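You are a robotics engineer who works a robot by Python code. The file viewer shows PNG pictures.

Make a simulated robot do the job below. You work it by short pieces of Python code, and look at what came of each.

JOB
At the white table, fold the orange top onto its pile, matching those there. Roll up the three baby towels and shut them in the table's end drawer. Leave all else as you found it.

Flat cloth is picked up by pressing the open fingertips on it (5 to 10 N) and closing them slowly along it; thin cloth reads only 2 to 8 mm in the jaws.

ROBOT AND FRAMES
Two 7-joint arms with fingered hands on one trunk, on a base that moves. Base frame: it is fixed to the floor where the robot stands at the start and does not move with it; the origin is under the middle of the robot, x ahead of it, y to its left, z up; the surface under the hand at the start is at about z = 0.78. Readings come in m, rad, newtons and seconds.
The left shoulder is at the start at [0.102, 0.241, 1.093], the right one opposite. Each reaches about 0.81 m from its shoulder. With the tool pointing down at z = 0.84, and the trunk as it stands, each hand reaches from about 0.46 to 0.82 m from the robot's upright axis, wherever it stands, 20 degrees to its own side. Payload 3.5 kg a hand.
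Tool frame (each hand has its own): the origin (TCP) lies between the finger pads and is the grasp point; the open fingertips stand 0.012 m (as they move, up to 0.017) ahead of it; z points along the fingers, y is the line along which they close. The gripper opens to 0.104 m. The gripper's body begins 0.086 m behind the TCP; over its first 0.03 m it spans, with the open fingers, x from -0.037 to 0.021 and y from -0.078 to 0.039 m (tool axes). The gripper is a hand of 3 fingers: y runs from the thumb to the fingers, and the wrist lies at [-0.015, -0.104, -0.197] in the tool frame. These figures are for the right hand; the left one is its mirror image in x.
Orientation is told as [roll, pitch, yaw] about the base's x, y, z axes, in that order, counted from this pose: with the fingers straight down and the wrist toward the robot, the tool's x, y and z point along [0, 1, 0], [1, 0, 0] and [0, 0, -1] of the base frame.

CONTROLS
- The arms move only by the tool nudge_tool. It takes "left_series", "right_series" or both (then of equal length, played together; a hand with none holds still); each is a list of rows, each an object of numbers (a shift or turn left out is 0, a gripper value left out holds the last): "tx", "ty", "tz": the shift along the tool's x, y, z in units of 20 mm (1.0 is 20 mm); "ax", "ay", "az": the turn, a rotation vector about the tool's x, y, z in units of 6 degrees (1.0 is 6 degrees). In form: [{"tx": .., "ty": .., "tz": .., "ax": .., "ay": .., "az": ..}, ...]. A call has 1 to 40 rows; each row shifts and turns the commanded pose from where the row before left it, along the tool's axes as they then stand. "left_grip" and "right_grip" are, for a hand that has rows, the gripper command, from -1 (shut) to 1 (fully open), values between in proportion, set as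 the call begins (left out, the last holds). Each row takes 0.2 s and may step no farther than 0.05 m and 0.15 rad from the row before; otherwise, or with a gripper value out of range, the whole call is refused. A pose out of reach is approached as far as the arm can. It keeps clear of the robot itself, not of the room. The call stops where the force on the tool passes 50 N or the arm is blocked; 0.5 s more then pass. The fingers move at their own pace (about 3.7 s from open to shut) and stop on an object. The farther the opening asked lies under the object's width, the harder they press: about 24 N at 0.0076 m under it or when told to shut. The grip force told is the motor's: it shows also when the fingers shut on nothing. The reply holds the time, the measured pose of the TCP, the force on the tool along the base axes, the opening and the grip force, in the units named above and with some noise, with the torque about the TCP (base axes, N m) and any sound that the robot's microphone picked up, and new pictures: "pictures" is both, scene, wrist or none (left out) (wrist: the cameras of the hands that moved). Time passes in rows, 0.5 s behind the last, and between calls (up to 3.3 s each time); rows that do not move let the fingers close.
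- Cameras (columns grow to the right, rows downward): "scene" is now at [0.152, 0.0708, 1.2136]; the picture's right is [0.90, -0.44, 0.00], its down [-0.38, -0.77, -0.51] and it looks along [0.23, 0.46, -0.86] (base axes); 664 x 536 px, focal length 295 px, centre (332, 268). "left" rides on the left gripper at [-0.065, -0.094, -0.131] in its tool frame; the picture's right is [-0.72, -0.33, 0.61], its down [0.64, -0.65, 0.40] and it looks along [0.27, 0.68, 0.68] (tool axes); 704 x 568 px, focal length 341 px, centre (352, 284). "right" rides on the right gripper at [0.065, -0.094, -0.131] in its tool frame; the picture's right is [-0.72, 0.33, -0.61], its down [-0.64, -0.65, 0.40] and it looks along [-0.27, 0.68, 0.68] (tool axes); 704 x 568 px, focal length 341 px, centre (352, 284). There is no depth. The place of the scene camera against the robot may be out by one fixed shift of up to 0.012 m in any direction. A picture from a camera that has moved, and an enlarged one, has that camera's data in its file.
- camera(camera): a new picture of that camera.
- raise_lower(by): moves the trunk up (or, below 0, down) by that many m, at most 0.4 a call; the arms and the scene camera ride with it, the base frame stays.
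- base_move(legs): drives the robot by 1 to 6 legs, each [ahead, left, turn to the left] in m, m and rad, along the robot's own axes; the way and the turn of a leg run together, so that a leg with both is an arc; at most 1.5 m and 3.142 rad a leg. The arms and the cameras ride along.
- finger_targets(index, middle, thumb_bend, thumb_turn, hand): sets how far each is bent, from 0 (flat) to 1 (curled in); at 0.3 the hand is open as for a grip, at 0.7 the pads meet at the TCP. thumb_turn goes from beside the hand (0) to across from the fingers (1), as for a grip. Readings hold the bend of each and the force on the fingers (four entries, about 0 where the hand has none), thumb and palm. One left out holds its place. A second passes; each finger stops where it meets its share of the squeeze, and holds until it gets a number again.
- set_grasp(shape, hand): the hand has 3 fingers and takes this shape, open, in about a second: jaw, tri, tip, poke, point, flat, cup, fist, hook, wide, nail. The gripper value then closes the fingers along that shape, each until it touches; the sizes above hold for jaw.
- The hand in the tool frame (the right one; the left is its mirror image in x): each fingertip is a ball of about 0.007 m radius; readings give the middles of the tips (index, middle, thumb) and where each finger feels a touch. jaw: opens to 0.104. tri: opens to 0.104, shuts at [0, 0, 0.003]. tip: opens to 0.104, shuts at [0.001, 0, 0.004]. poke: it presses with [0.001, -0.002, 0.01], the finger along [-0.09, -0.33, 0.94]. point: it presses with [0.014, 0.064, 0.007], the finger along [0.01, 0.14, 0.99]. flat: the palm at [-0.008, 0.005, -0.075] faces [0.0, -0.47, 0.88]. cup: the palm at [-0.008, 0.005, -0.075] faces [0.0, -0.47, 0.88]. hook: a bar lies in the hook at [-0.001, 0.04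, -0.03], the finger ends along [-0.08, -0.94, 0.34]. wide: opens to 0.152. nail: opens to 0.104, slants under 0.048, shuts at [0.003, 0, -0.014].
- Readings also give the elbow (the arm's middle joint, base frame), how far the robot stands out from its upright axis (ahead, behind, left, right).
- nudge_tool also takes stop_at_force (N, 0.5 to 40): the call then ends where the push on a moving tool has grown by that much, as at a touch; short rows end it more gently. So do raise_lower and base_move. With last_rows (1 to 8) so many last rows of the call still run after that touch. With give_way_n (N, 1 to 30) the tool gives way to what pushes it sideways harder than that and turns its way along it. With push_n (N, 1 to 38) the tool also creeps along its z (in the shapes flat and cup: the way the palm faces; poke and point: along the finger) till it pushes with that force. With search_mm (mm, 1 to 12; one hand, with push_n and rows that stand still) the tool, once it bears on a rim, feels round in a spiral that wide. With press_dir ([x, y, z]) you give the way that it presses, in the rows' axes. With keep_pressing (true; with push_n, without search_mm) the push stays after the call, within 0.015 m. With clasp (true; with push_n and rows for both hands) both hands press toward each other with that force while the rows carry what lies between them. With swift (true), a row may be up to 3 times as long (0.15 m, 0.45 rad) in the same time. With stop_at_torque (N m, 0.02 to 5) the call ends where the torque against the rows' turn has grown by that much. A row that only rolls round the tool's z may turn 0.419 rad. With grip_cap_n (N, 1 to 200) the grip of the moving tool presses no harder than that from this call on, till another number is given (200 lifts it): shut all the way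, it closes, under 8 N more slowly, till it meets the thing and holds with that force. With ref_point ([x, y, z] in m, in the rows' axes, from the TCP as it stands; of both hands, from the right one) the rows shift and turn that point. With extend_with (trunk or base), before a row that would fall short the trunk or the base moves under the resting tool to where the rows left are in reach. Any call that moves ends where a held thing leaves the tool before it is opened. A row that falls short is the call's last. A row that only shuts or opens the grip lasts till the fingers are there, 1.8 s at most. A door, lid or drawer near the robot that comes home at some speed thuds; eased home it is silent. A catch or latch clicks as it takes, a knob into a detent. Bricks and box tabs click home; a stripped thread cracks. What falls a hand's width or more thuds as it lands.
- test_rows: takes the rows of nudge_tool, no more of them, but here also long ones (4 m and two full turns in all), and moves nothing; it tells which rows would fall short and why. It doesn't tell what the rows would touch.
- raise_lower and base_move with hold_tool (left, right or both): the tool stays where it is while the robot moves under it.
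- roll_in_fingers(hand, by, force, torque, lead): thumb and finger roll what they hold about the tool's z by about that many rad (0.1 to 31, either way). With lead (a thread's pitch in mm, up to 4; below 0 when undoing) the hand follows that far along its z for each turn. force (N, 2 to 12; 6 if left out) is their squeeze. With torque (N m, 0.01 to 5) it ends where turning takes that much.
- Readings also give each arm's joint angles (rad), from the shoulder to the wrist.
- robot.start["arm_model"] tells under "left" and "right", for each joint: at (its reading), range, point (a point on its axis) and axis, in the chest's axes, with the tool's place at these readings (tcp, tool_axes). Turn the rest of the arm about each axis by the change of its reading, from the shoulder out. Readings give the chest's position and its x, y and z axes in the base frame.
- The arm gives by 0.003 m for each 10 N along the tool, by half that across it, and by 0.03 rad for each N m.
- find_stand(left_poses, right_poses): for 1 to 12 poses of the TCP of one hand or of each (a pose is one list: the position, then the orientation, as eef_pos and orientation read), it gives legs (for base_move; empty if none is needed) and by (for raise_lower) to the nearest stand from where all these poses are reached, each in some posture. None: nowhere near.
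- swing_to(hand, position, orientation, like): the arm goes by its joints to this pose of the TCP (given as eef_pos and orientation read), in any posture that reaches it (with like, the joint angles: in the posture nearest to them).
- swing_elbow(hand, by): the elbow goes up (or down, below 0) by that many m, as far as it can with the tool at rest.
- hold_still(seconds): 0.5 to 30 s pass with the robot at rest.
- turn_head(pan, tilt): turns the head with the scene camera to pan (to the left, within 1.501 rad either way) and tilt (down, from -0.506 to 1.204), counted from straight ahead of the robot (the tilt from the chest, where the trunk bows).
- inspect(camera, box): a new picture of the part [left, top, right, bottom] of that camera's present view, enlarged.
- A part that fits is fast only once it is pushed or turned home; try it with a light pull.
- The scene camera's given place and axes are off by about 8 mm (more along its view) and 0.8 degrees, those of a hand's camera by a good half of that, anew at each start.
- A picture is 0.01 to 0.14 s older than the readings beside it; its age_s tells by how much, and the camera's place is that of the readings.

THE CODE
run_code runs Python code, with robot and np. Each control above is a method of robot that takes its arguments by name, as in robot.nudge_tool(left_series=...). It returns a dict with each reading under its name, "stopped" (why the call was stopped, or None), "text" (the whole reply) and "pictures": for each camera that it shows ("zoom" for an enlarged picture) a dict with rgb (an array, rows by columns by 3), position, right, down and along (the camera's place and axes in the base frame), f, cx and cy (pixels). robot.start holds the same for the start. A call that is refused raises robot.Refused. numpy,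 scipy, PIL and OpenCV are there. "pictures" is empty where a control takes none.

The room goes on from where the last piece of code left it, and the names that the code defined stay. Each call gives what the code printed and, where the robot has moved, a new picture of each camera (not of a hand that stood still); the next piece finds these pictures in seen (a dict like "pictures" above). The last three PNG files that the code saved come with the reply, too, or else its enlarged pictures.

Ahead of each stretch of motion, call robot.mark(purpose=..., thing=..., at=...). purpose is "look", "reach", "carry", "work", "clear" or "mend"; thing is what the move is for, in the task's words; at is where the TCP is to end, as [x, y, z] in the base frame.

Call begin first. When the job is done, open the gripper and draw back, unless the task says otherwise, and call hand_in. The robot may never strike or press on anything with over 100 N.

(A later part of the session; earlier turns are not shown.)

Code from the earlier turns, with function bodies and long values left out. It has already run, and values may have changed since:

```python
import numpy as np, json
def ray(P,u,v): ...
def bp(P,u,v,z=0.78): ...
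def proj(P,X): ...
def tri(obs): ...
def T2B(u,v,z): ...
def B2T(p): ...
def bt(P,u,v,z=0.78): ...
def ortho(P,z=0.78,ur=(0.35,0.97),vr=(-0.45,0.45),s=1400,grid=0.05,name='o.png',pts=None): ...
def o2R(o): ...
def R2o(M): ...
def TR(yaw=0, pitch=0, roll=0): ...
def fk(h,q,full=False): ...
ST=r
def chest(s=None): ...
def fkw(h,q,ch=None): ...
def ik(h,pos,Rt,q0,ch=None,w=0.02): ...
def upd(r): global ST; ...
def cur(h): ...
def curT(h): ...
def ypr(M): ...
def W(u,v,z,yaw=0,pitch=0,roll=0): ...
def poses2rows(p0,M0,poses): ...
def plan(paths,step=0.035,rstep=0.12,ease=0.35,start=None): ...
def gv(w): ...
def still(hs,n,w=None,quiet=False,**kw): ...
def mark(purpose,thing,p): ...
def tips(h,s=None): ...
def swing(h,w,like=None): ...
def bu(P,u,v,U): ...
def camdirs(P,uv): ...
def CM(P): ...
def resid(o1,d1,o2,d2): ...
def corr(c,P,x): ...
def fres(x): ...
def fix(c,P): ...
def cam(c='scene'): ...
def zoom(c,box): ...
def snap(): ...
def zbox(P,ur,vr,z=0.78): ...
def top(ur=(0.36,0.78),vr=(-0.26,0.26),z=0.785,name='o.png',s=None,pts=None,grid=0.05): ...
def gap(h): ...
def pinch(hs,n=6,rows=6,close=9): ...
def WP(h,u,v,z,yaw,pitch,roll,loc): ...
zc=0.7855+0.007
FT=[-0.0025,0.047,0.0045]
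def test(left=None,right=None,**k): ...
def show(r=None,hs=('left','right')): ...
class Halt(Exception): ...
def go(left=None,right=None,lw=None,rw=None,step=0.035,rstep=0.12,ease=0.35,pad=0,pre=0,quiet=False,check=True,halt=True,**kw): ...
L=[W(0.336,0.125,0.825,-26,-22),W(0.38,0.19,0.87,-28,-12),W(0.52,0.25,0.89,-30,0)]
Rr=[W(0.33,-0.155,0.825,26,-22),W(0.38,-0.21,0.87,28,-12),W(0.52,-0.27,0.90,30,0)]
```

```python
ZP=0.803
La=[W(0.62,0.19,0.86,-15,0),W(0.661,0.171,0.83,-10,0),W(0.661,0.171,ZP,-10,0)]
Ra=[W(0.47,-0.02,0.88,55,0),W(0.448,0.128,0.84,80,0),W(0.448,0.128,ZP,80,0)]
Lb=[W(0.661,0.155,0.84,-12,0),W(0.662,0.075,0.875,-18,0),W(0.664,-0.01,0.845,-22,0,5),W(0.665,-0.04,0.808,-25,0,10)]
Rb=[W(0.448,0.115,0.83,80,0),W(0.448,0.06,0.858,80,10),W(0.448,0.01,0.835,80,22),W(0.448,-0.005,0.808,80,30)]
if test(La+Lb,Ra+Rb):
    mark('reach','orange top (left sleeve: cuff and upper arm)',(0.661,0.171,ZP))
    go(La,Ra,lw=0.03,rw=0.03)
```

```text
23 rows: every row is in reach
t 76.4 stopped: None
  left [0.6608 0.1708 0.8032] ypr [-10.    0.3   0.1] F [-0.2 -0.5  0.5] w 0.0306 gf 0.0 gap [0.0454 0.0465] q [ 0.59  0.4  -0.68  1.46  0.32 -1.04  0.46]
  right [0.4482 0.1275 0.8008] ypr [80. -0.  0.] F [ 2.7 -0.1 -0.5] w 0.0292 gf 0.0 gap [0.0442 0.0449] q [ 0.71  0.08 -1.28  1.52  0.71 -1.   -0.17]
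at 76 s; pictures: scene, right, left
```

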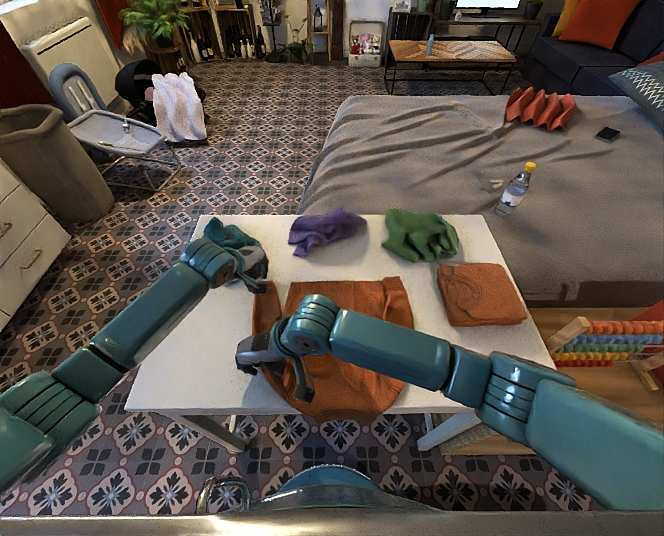

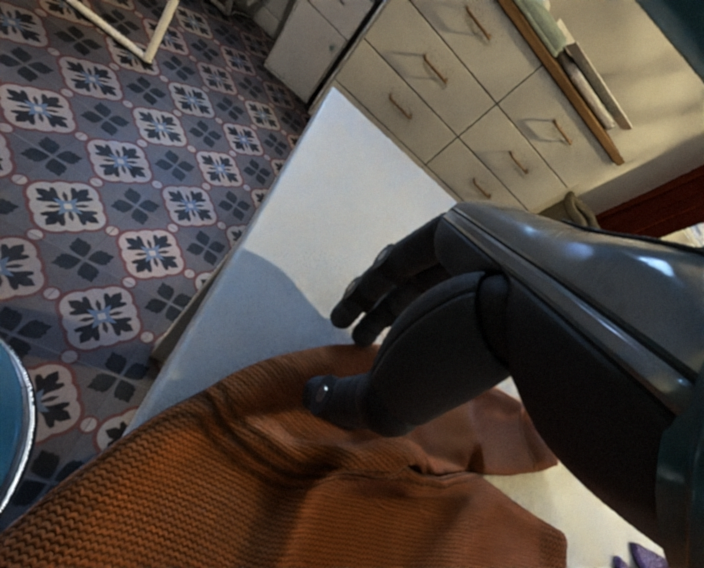

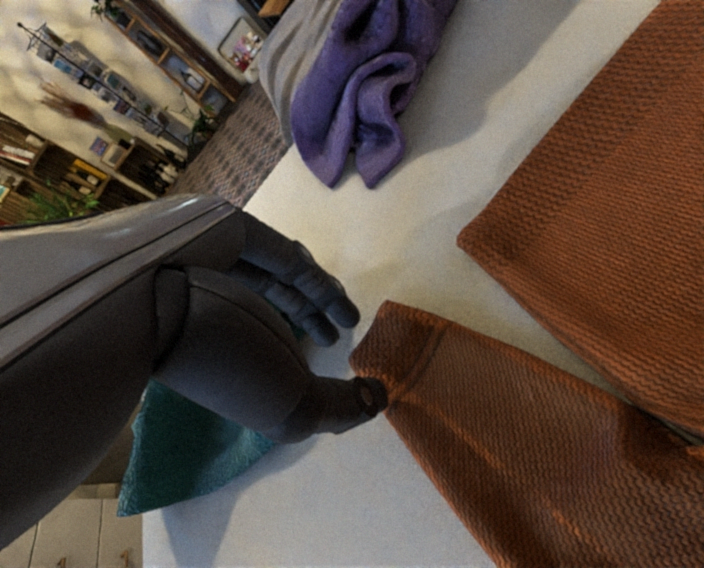

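```python
pinch(['left','right'],5,rows=5,close=7)
mark('work','orange top (fold the left side in)',(0.665,-0.04,0.808))
go(Lb,Rb,step=0.018)
ZS=top(ur=(0.35,0.73),vr=(-0.21,0.21))
```

```text
t 81.0 stopped: None
  left [0.6608 0.1703 0.7935] ypr [-9.9  0.4  0.1] F [-1.8  0.4  5.5] w 0.0 gf 23.9 gap [0.0121 0.0138] q [ 0.58  0.39 -0.68  1.43  0.32 -1.01  0.45]
  right [0.4474 0.1281 0.7938] ypr [80.   0.1 -0.1] F [ 2.6 -0.2  4.3] w 0.0 gf 24.7 gap [0.0129 0.015 ] q [ 0.7   0.08 -1.28  1.5   0.71 -0.98 -0.18]
  z pressed [0.7939 0.7932] gaps [array([0.0121, 0.0138]), array([0.0129, 0.015 ])]
t 84.9 stopped: None
  left [ 0.6646 -0.0386  0.8052] ypr [-25.2  -0.4  10. ] F [-1.2  0.2  1. ] w 0.0 gf 23.7 gap [0.0121 0.0136] q [ 0.88 -0.06 -1.09  1.03  0.17 -1.03  0.56]
  right [ 0.4484 -0.0059  0.8052] ypr [80.1 29.7 -0.1] F [ 2.2 -0.9  0. ] w 0.0 gf 24.0 gap [0.0129 0.0144] q [ 0.47  0.65 -1.12  1.72  1.74 -0.44 -1.25]
at 85 s; pictures: scene, right, left, o.png
```

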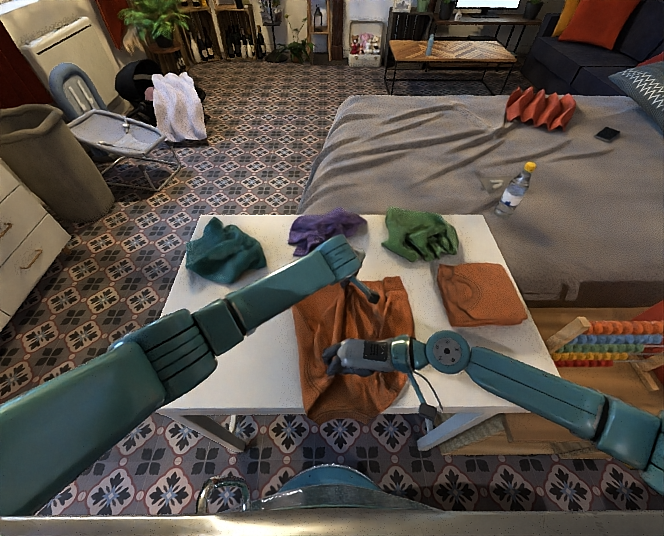

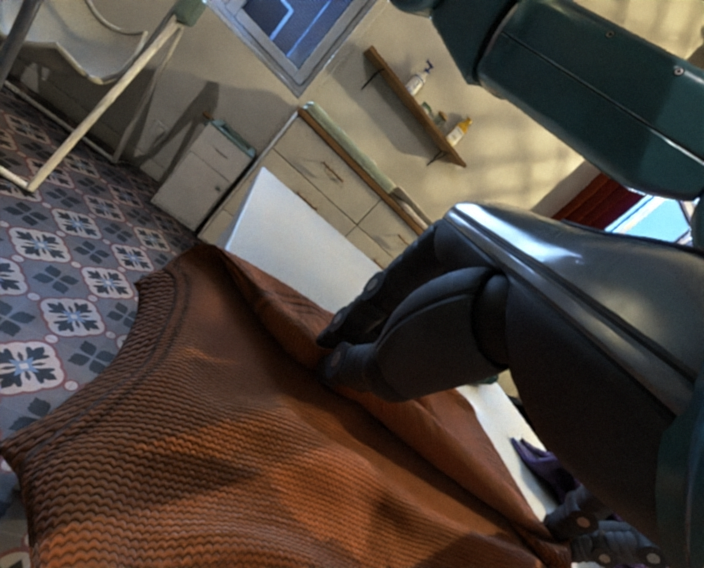

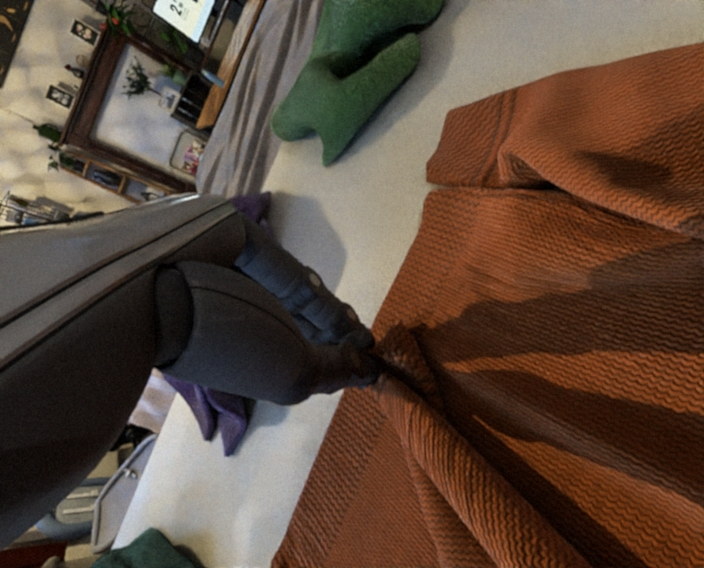

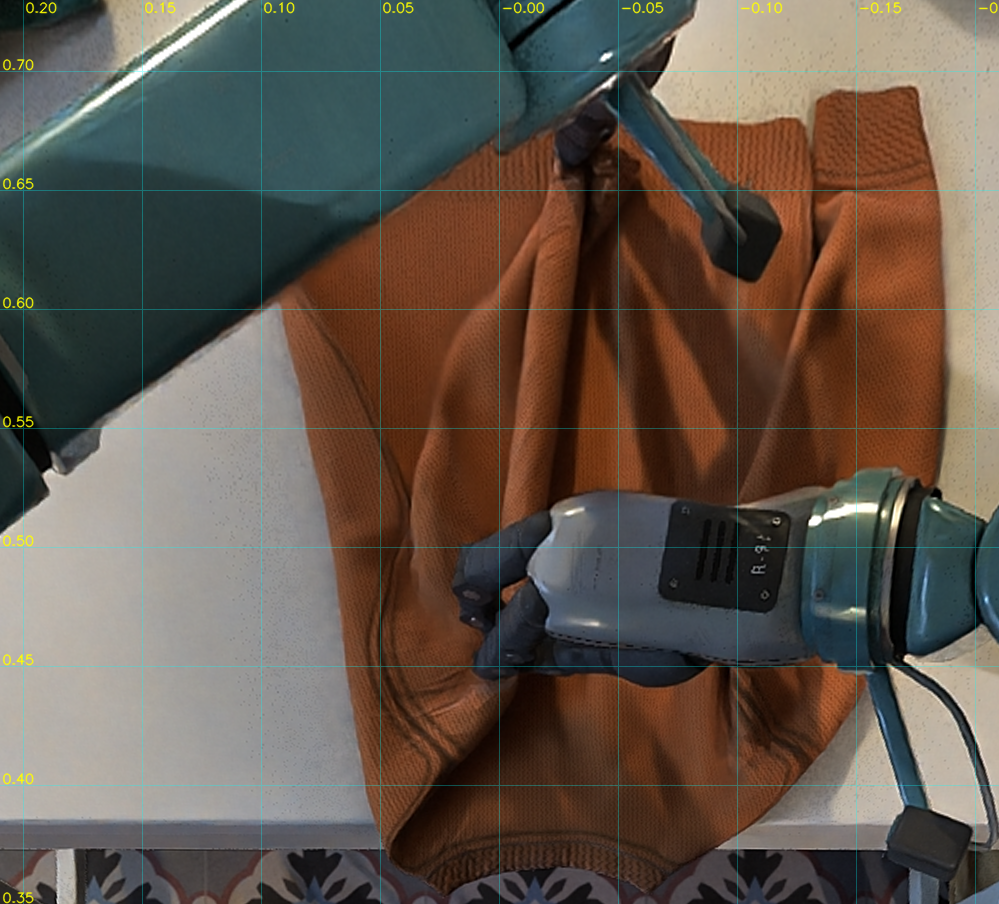

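```python
mark('clear','orange top (left sleeve)',(0.665,-0.04,0.85))
go([W(0.666,-0.04,0.802,-25,0,10)],[W(0.448,-0.013,0.801,80,30)],quiet=True)
still(['left','right'],4,w=0.028,quiet=True)
La=[W(0.655,-0.03,0.85,-25,0,5),W(0.56,0.06,0.89,-45,0),W(0.47,0.02,0.885,-65,0),W(0.453,-0.10,0.865,-80,0),W(0.453,-0.14,0.835,-80,0),W(0.453,-0.14,ZP,-80,0)]
Ra=[W(0.448,-0.025,0.85,80,25),W(0.50,-0.16,0.885,50,10),W(0.62,-0.21,0.885,22,0),W(0.672,-0.17,0.86,10,0),W(0.675,-0.163,0.83,10,0),W(0.675,-0.163,ZP,10,0)]
mark('reach','orange top (right sleeve: cuff and upper arm)',(0.675,-0.163,ZP))
go(La[:3],Ra[:3])
ZS=top(ur=(0.35,0.73),vr=(-0.21,0.21))
```

```text
t 89.9 stopped: None
  left [0.4701 0.0207 0.8852] ypr [-65.    0.2  -0.1] F [-3.   0.2  0.8] w 0.0292 gf 0.1 gap [0.0424 0.0437] q [ 0.76  0.57 -1.14  2.08  0.77 -1.14  0.14]
  right [ 0.6193 -0.211   0.8838] ypr [22.1 -0.4 -0.2] F [ 0.2 -0.1  0. ] w 0.0269 gf 0.1 gap [0.0444 0.0467] q [ 0.7   0.76 -0.81  1.81  0.7  -1.1   0.4 ]
at 90 s; pictures: scene, right, left, o.png
```

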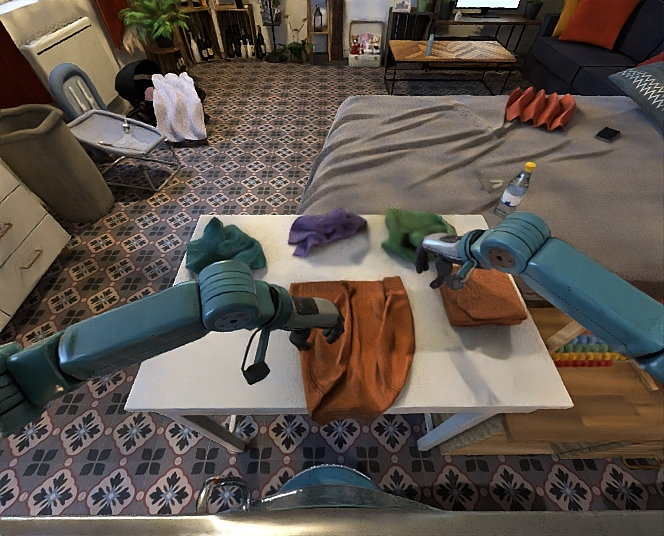

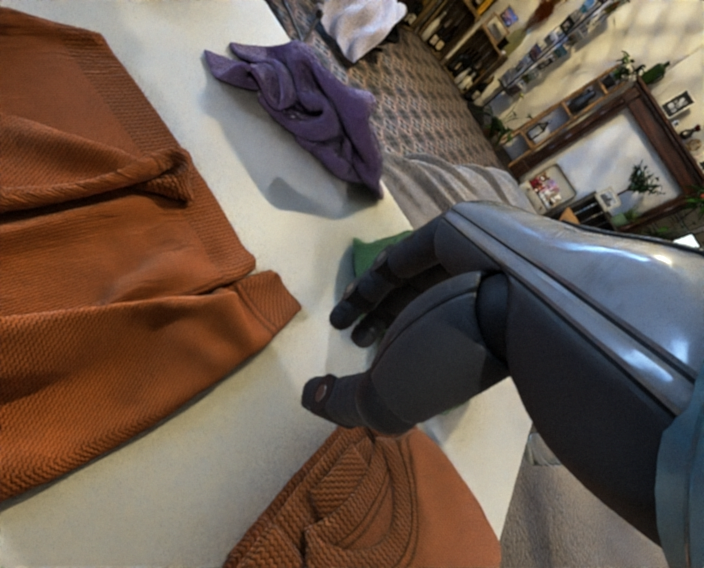

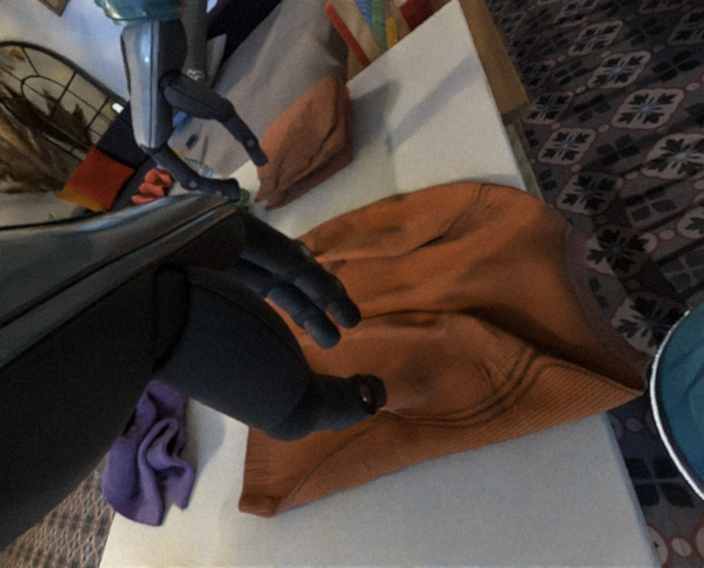

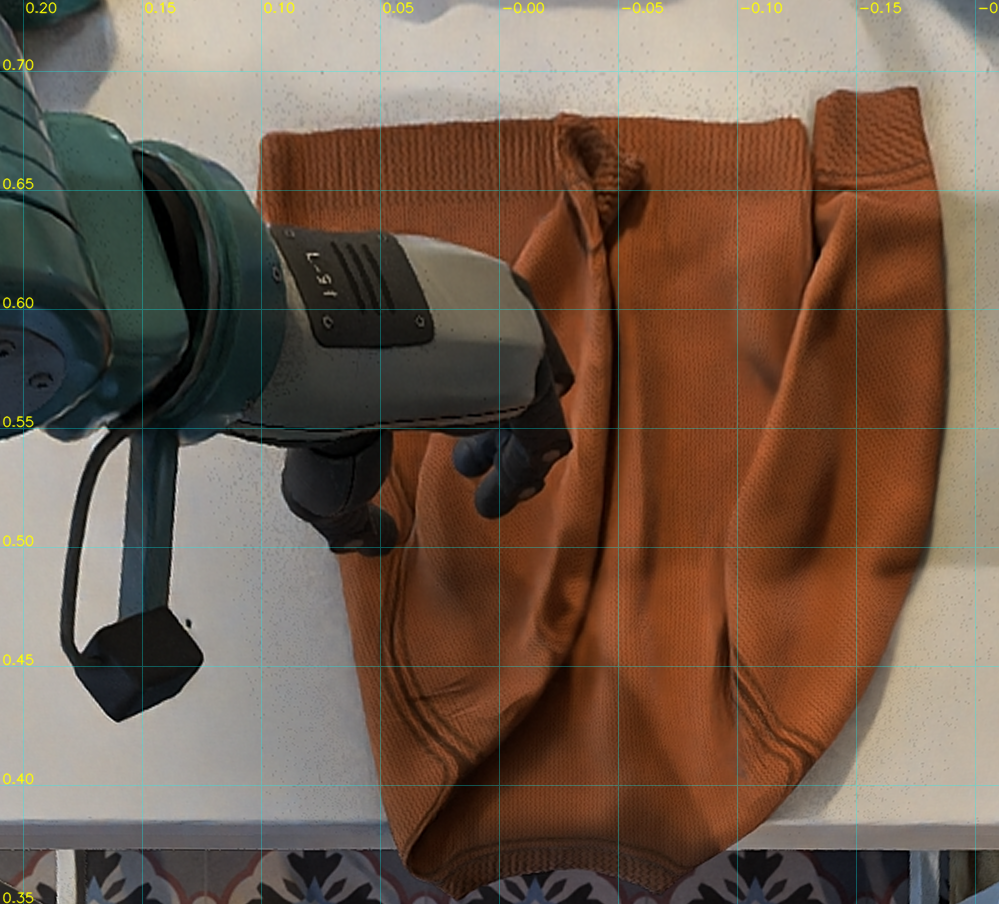

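```python
La=[W(0.456,-0.10,0.865,-80,0),W(0.455,-0.141,0.835,-80,0),W(0.455,-0.141,ZP,-80,0)]
Ra=[W(0.665,-0.18,0.86,50,0),W(0.67,-0.170,0.83,62,0),W(0.67,-0.170,ZP,62,0)]
Lb=[W(0.455,-0.13,0.83,-80,0),W(0.453,-0.085,0.86,-80,10),W(0.452,-0.04,0.84,-80,22),W(0.451,-0.027,0.812,-80,30)]
Rb=[W(0.67,-0.155,0.84,62,0),W(0.669,-0.09,0.875,60,-5),W(0.667,-0.025,0.85,58,-12),W(0.666,0.0,0.812,55,-18)]
if test(La+Lb,Ra+Rb):
    go(La,Ra,lw=0.028,rw=0.02)
    pinch(['left','right'],5,rows=5,close=7)
    mark('work','orange top (fold the right side in)',(0.666,0.0,0.812))
    go(Lb,Rb,step=0.018)
    ZS=top(ur=(0.35,0.73),vr=(-0.21,0.21))
```

```text
15 rows: every row is in reach
t 91.9 stopped: None
  left [ 0.455  -0.1411  0.8025] ypr [-79.9  -0.1   0.1] F [-3.9  0.2  1.5] w 0.0292 gf 0.0 gap [0.0424 0.0437] q [ 0.78  0.05 -1.34  1.47  0.75 -0.95 -0.13]
  right [ 0.6702 -0.1691  0.8027] ypr [61.8  0.4  0.2] F [ 2.2 -0.3 -0.7] w 0.0194 gf 0.0 gap [0.0354 0.0378] q [ 0.9   0.44 -0.9   1.01  1.36 -0.95 -0.89]
t 97.2 stopped: None
  left [ 0.4547 -0.1413  0.7927] ypr [-79.8   0.1   0.2] F [-3.2  0.6  5.1] w 0.0 gf 23.9 gap [0.0092 0.0101] q [ 0.77  0.05 -1.34  1.44  0.74 -0.92 -0.14]
  right [ 0.6706 -0.1693  0.7929] ypr [61.8  0.1 -0.3] F [ 0.4 -0.7  5.7] w 0.0 gf 23.8 gap [0.009  0.0133] q [ 0.89  0.43 -0.9   0.97  1.36 -0.93 -0.92]
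  z pressed [0.7984 0.7935] gaps [array([0.0092, 0.0101]), array([0.009 , 0.0133])]
t 100.7 stopped: None
  left [ 0.4514 -0.0263  0.8099] ypr [-80.1  29.9  -0.4] F [-4.6 -0.3  1.2] w 0.0 gf 3.0 gap [0.012  0.0126] q [ 0.59  0.6  -1.27  1.7   1.72 -0.35 -1.15]
  right [ 6.655e-01 -6.000e-04  8.099e-01] ypr [ 55.3 -18.    0.2] F [ 1.6 -0.1 -0.7] w 0.0 gf 23.9 gap [0.0098 0.0116] q [ 1.17 -0.15 -1.19  0.46  1.09 -1.01 -0.43]
at 101 s; pictures: scene, right, left, o.png
```

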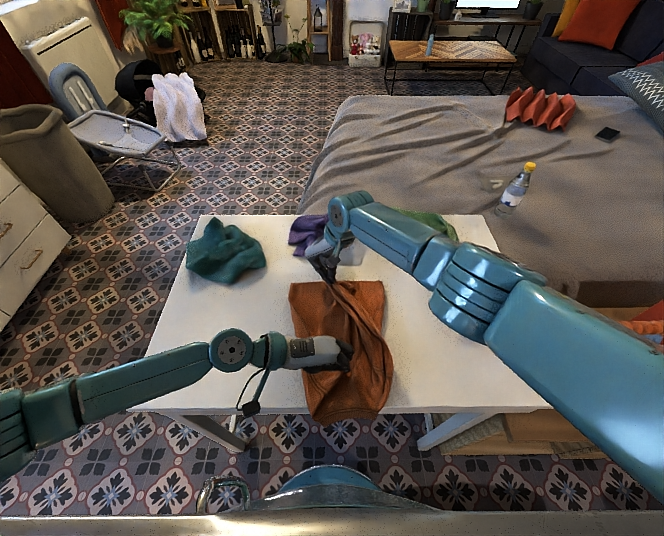

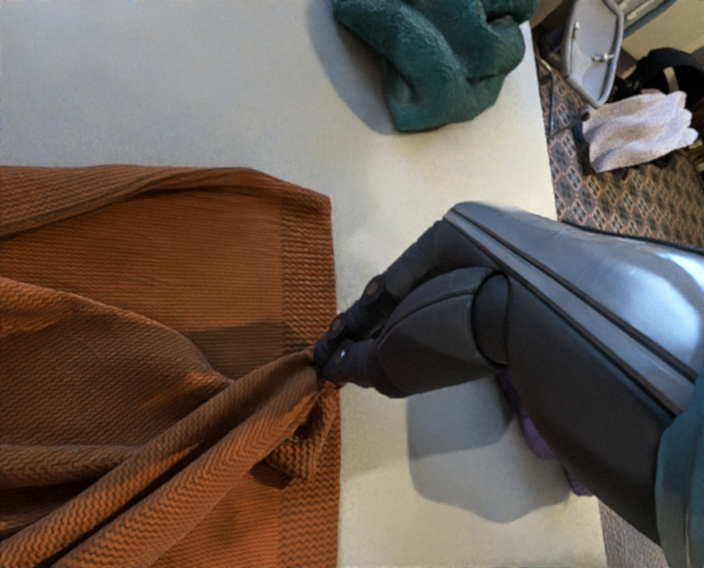

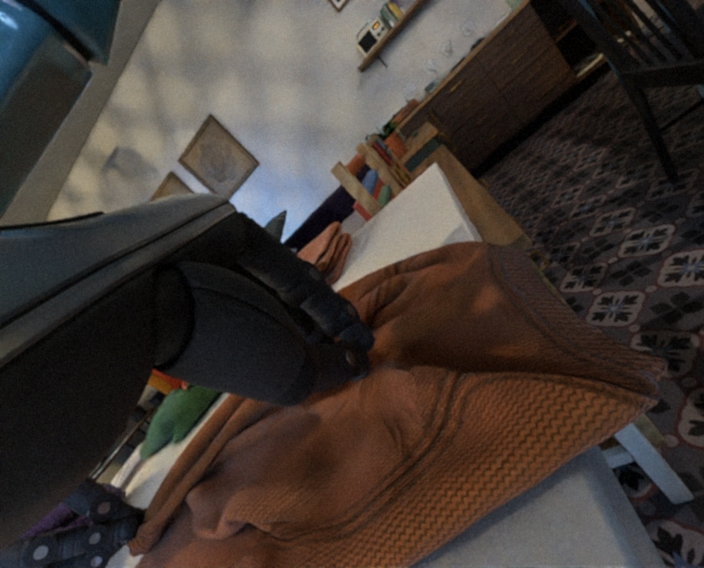

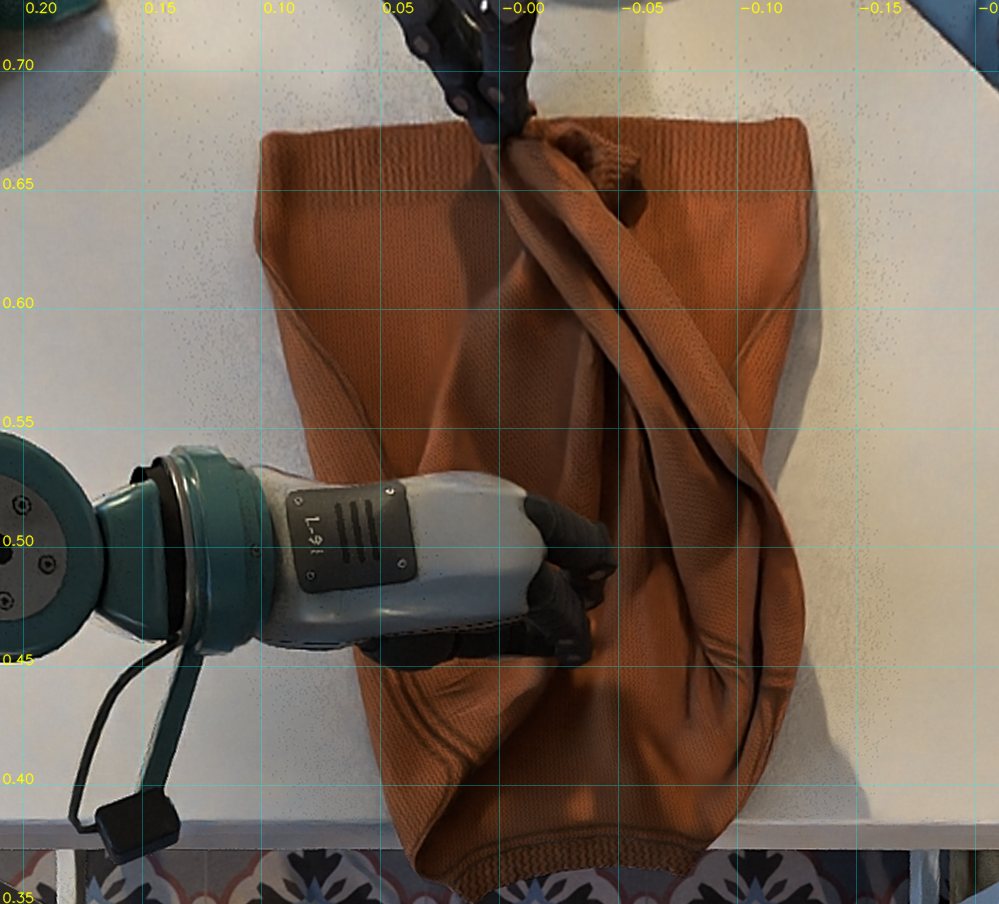

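```python
def pinch(hs,n=6,rows=5,close=7,zmax=None,wc=0):
    f0={h:ST[h+'_contact_force'][2] for h in hs}
    n=n+max(0,max(f0.values()))
    still(hs,rows,push_n=float(n),quiet=True)
    for k in range(3):
        if all(ST[h+'_contact_force'][2]-f0[h]>0.6*(n-max(0,max(f0.values()))) for h in hs): break
        still(hs,3,push_n=float(n),quiet=True)
    z=[curT(h)[2] for h in hs];f=[ST[h+'_contact_force'][2]-f0[h] for h in hs]
    still(hs,close,w=wc,push_n=float(n))
    print('  z pressed',np.round(z,4),'f',np.round(f,1))
mark('mend','orange top (right upper sleeve)',(0.45,-0.12,0.795))
go([W(0.451,-0.035,0.835,-80,22),W(0.45,-0.10,0.85,-80,5),W(0.45,-0.121,0.83,-80,0),W(0.45,-0.121,0.798,-80,0)],None,lw=0.026,step=0.02)
pinch(['left'],5)
zoom('left',[250,230,500,432])
```

```text
t 103.1 stopped: None
  left [ 0.4502 -0.1211  0.7979] ypr [-80.1  -0.1   0. ] F [-3.5  0.5  1.8] w 0.0255 gf 0.2 gap [0.0414 0.0428] q [ 0.81  0.13 -1.39  1.53  0.77 -0.92 -0.09]
t 107.4 stopped: None
  left [ 0.4506 -0.1219  0.7942] ypr [-80.1   0.1   0.1] F [-3.2  0.6  6.5] w 0.0 gf 24.2 gap [0.0136 0.0151] q [ 0.8   0.12 -1.39  1.52  0.77 -0.91 -0.1 ]
  z pressed [0.7942] f [4.7]
at 107 s; pictures: scene, left, 135_zoom.png
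```

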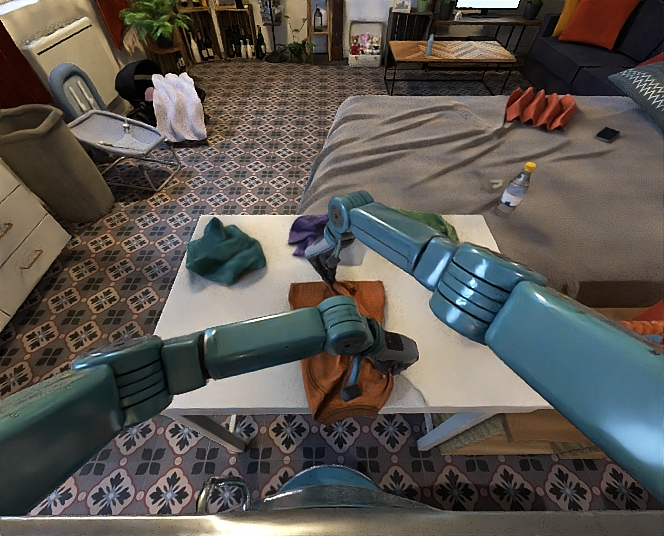

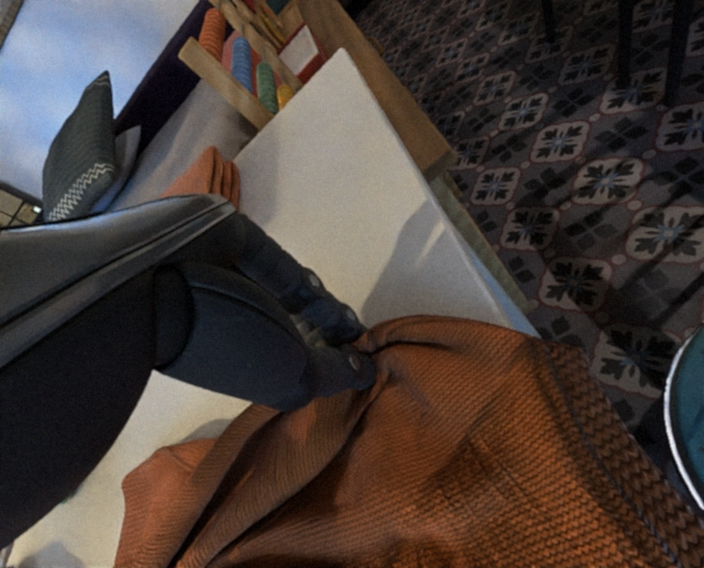

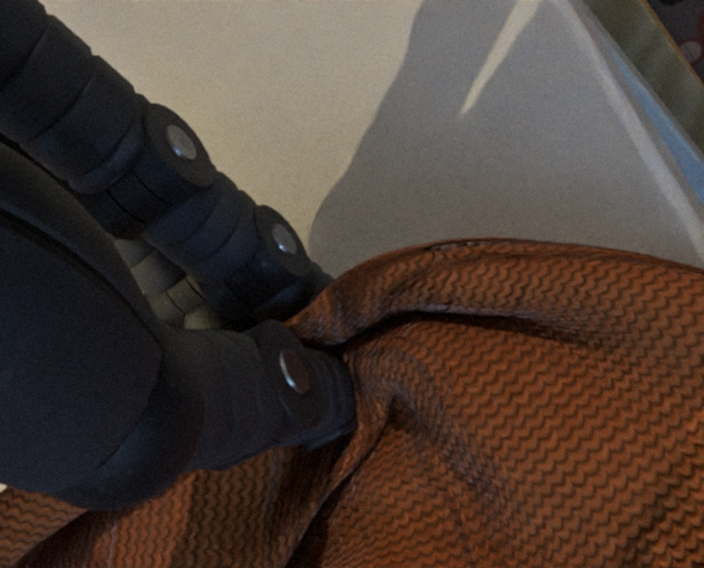

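```python
mark('work','orange top (fold the right side in)',(0.452,-0.055,0.808))
go([W(0.451,-0.113,0.822,-80,0),W(0.452,-0.085,0.835,-80,12),W(0.453,-0.055,0.81,-80,28)],[W(0.667,-0.002,0.81,55,-18),W(0.669,-0.004,0.81,55,-18),W(0.671,-0.005,0.808,55,-18)],step=0.014)
ZS=top(ur=(0.35,0.73),vr=(-0.21,0.21))
```

```text
t 109.5 stopped: None
  left [ 0.4525 -0.0542  0.8067] ypr [-79.7  27.9   0.1] F [-4.2 -0.6  1.1] w 0.0 gf 24.1 gap [0.0142 0.015 ] q [ 0.76  0.54 -1.5   1.68  1.45 -0.21 -0.77]
  right [ 0.671  -0.0052  0.8083] ypr [ 54.8 -18.    0.2] F [ 1.7  0.1 -0.6] w 0.0 gf 24.3 gap [0.0098 0.0116] q [ 1.21 -0.18 -1.3   0.36  1.24 -0.97 -0.48]
at 111 s; pictures: scene, right, left, o.png
```

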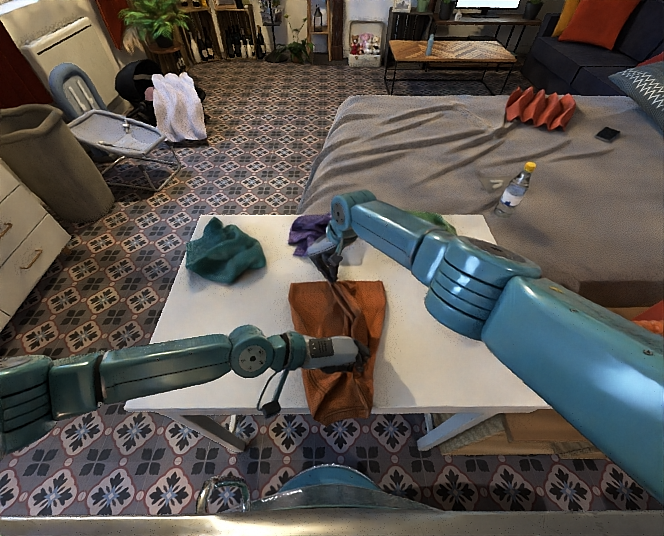

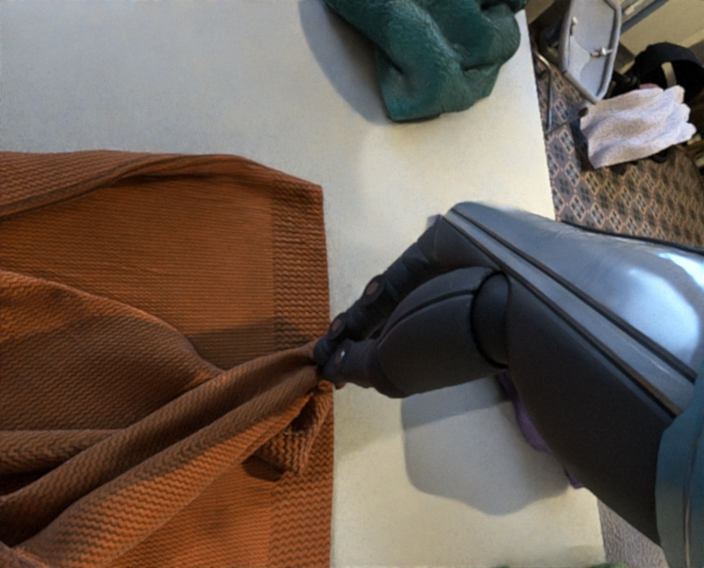

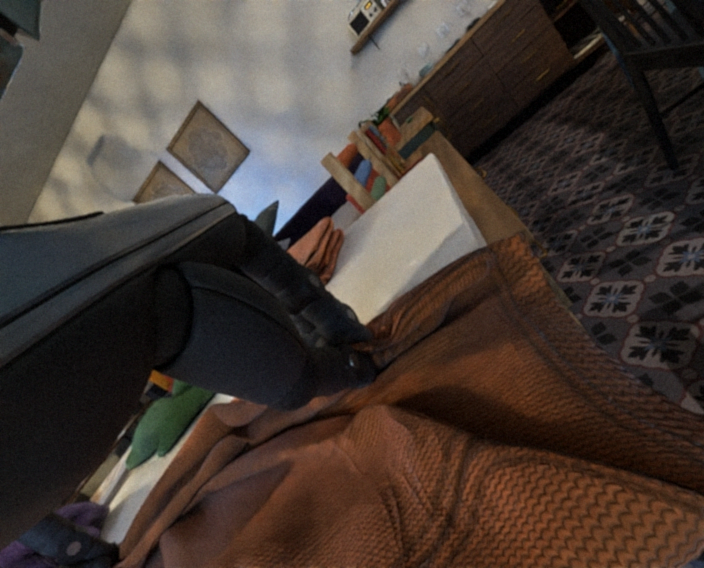

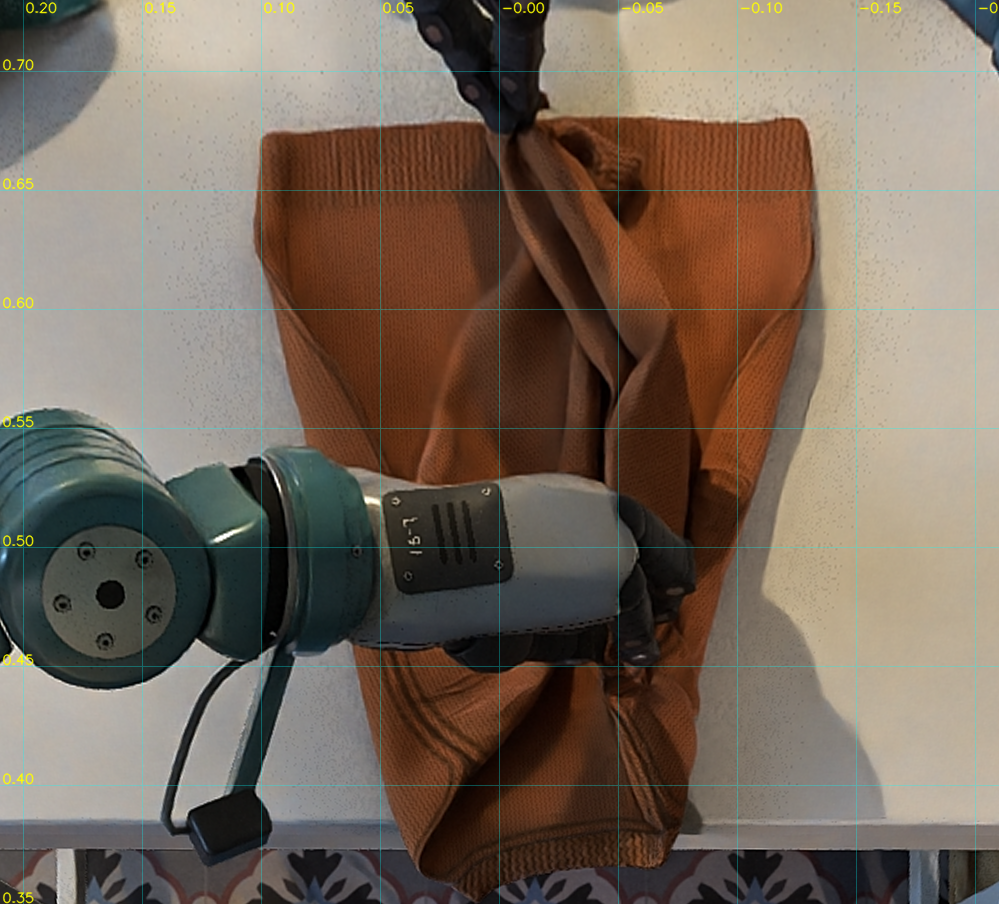

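```python
mark('clear','orange top (right sleeve)',(0.45,-0.05,0.85))
go([W(0.453,-0.058,0.803,-80,28)],[W(0.671,-0.005,0.803,55,-18)],quiet=True)
still(['left','right'],4,w=0.024,quiet=True)
La=[W(0.453,-0.045,0.85,-80,24),W(0.53,0.06,0.875,-70,10),W(0.64,0.094,0.85,-60,0),W(0.657,0.094,0.825,-60,0),W(0.657,0.094,0.799,-60,0)]
Ra=[W(0.668,-0.01,0.845,55,-15),W(0.665,-0.08,0.86,58,-5),W(0.664,-0.12,0.845,60,0),W(0.664,-0.122,0.825,60,0),W(0.664,-0.122,0.799,60,0)]
mark('reach','orange top (hem corners)',(0.657,0.094,0.799))
go(La,Ra,lw=0.024,rw=0.024)
```

```text
t 116.6 stopped: None
  left [0.657  0.094  0.7978] ypr [-60.   -0.   -0.1] F [-2.7  0.   0.9] w 0.0235 gf 0.0 gap [0.0399 0.0403] q [ 1.01  0.42 -1.25  1.1   1.37 -0.75 -0.57]
  right [ 0.6637 -0.1214  0.7996] ypr [59.9 -0.1  0.3] F [ 2.1 -0.1 -0.2] w 0.0228 gf 0.0 gap [0.0396 0.0412] q [ 0.99  0.44 -1.18  1.07  1.4  -0.79 -0.66]
at 117 s; pictures: scene, right, left
```

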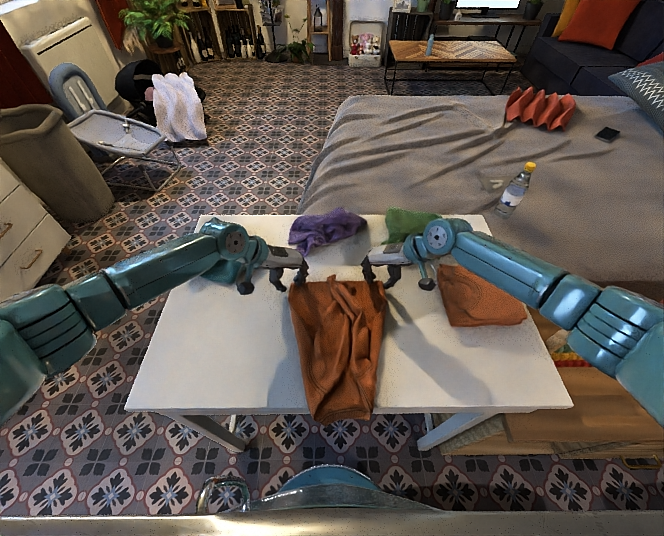

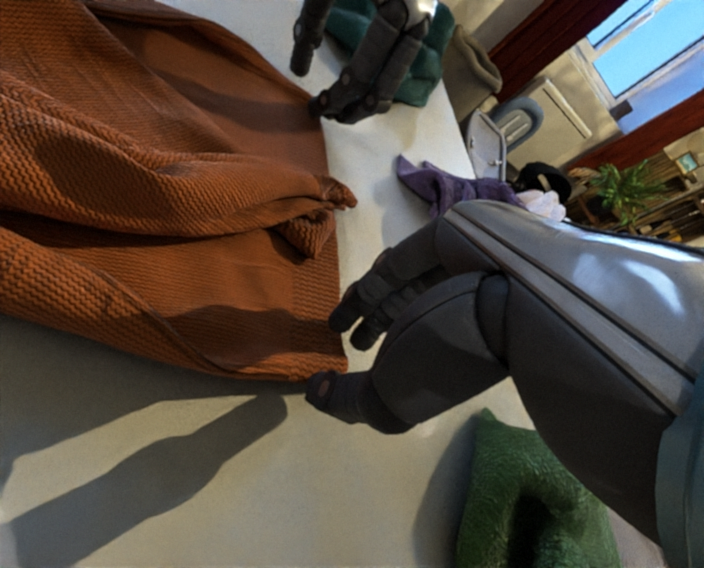

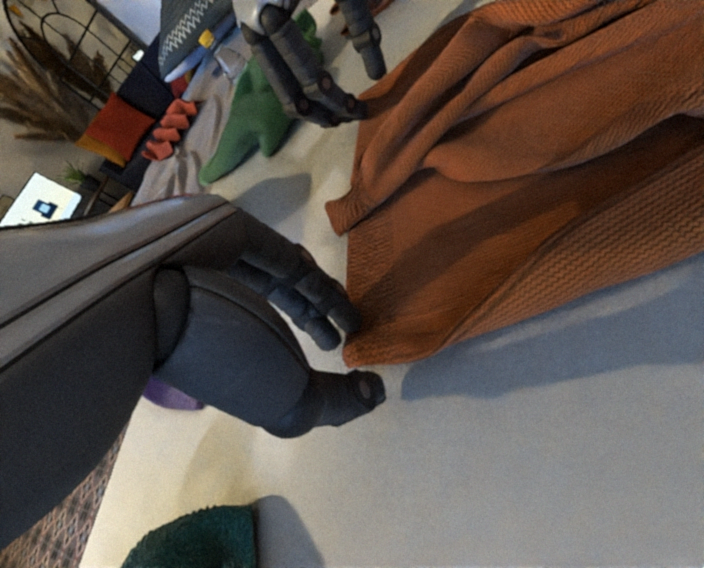

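```python
go([W(0.651,0.094,0.797,-60,0)],[W(0.659,-0.1215,0.797,60,0)],quiet=True)
pinch(['left','right'],5)
assert min(gap('left'))>0.0095 or ST['left_gripper_force']>15
mark('work','orange top (draw on and fold the hem corners in)',(0.70,0.094,0.80))
go([W(0.66,0.095,0.803,-58,0),W(0.70,0.096,0.803,-52,0)],[W(0.666,-0.122,0.803,58,0),W(0.703,-0.122,0.803,52,0)],step=0.012)
ZS=top(ur=(0.37,0.77),vr=(-0.21,0.21))
```

```text
t 121.8 stopped: None
  left [0.6507 0.0919 0.7923] ypr [-60.    0.3  -0.2] F [-3.  -1.8  6. ] w 0.0 gf 24.1 gap [0.0115 0.0106] q [ 1.    0.43 -1.28  1.12  1.38 -0.72 -0.56]
  right [ 0.6599 -0.1198  0.7927] ypr [59.8  0.2  0. ] F [1.8 1.5 5.4] w 0.0 gf 24.0 gap [0.0107 0.0174] q [ 0.97  0.44 -1.18  1.07  1.39 -0.77 -0.66]
  z pressed [0.7929 0.7931] f [4.8 6.7]
t 123.5 stopped: None
  left [0.7    0.0968 0.7999] ypr [-52.   -0.1   0.1] F [-2.6  0.2  0.6] w 0.0 gf 2.8 gap [0.0098 0.0102] q [ 1.06  0.31 -1.24  0.88  1.37 -0.71 -0.54]
  right [ 0.7019 -0.1236  0.7996] ypr [52.1 -0.1 -0.1] F [ 1.3 -0.1 -0.1] w 0.0 gf 12.8 gap [0.0093 0.0174] q [ 1.03  0.34 -1.16  0.88  1.37 -0.75 -0.62]
at 124 s; pictures: scene, right, left, o.png
```

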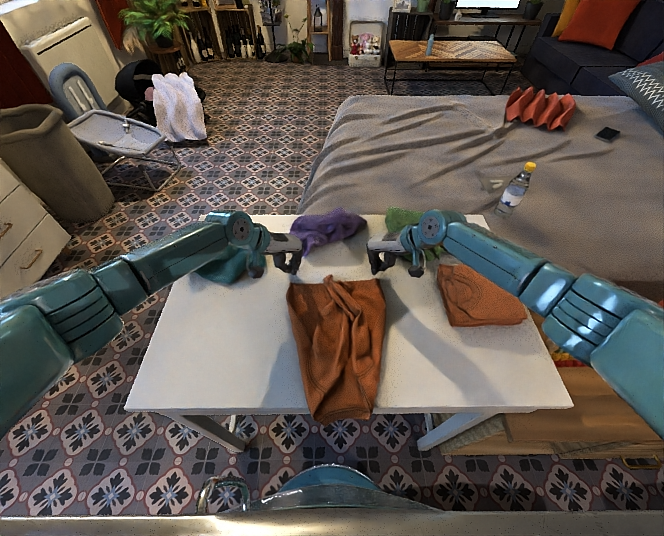

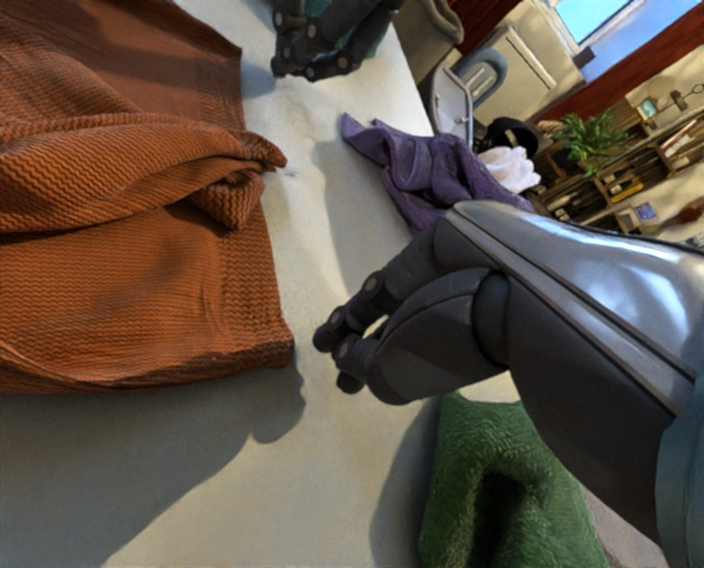

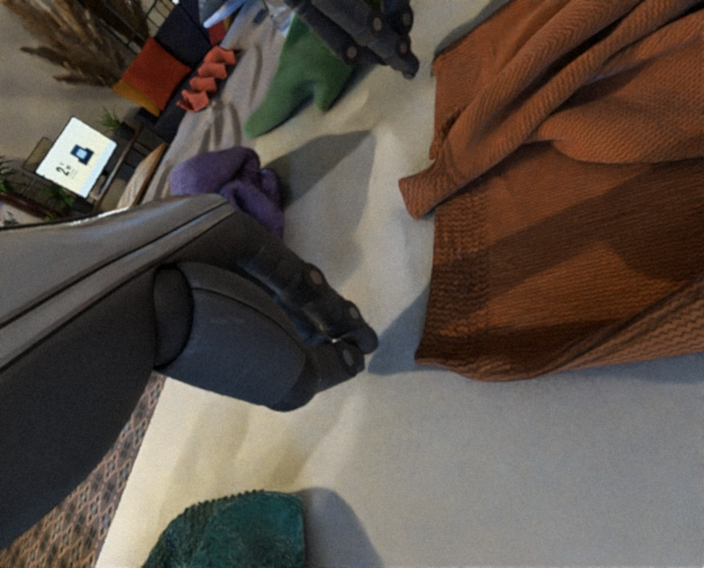

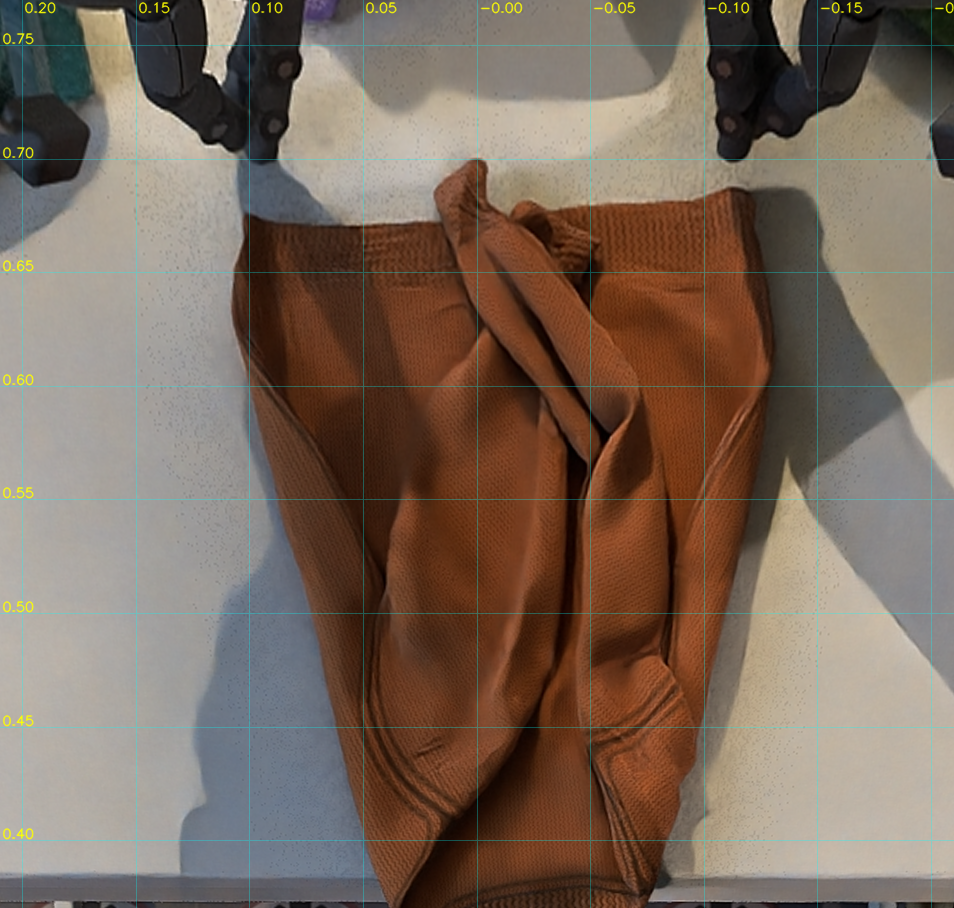

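```python
mark('mend','orange top (hem corners)',(0.66,0.088,0.795))
go([W(0.69,0.092,0.825,-35,0),W(0.662,0.088,0.825,-8,0),W(0.66,0.088,0.798,-5,0)],[W(0.695,-0.115,0.825,35,0),W(0.673,-0.106,0.825,8,0),W(0.671,-0.106,0.798,5,0)],lw=0.034,rw=0.034,step=0.02)
pinch(['left','right'],6,close=8)
```

```text
t 126.6 stopped: None
  left [0.6601 0.0887 0.7975] ypr [-5.1 -0.1 -0. ] F [-0.  -0.3  0.6] w 0.0347 gf 0.0 gap [0.0487 0.0499] q [ 0.9   0.36 -1.24  1.36  0.33 -1.05  1.03]
  right [ 0.6711 -0.1068  0.7971] ypr [ 5.3 -0.2 -0.1] F [ 0.5 -0.2  0.3] w 0.0337 gf 0.0 gap [0.0499 0.0511] q [ 0.87  0.36 -1.17  1.32  0.34 -1.02  0.93]
t 131.7 stopped: None
  left [0.6603 0.0873 0.7922] ypr [-5.2  0.2 -0.1] F [-0.8 -0.8  7.2] w 0.0 gf 23.8 gap [0.0085 0.0107] q [ 0.89  0.35 -1.24  1.34  0.32 -1.03  1.03]
  right [ 0.6709 -0.1051  0.7937] ypr [ 5.4 -0.1  0. ] F [0.1 0.6 5.5] w 0.0 gf 24.2 gap [0.0116 0.0151] q [ 0.87  0.35 -1.16  1.31  0.34 -1.    0.93]
  z pressed [0.7926 0.7931] f [7.  5.6]
at 132 s; pictures: scene, right, left
```

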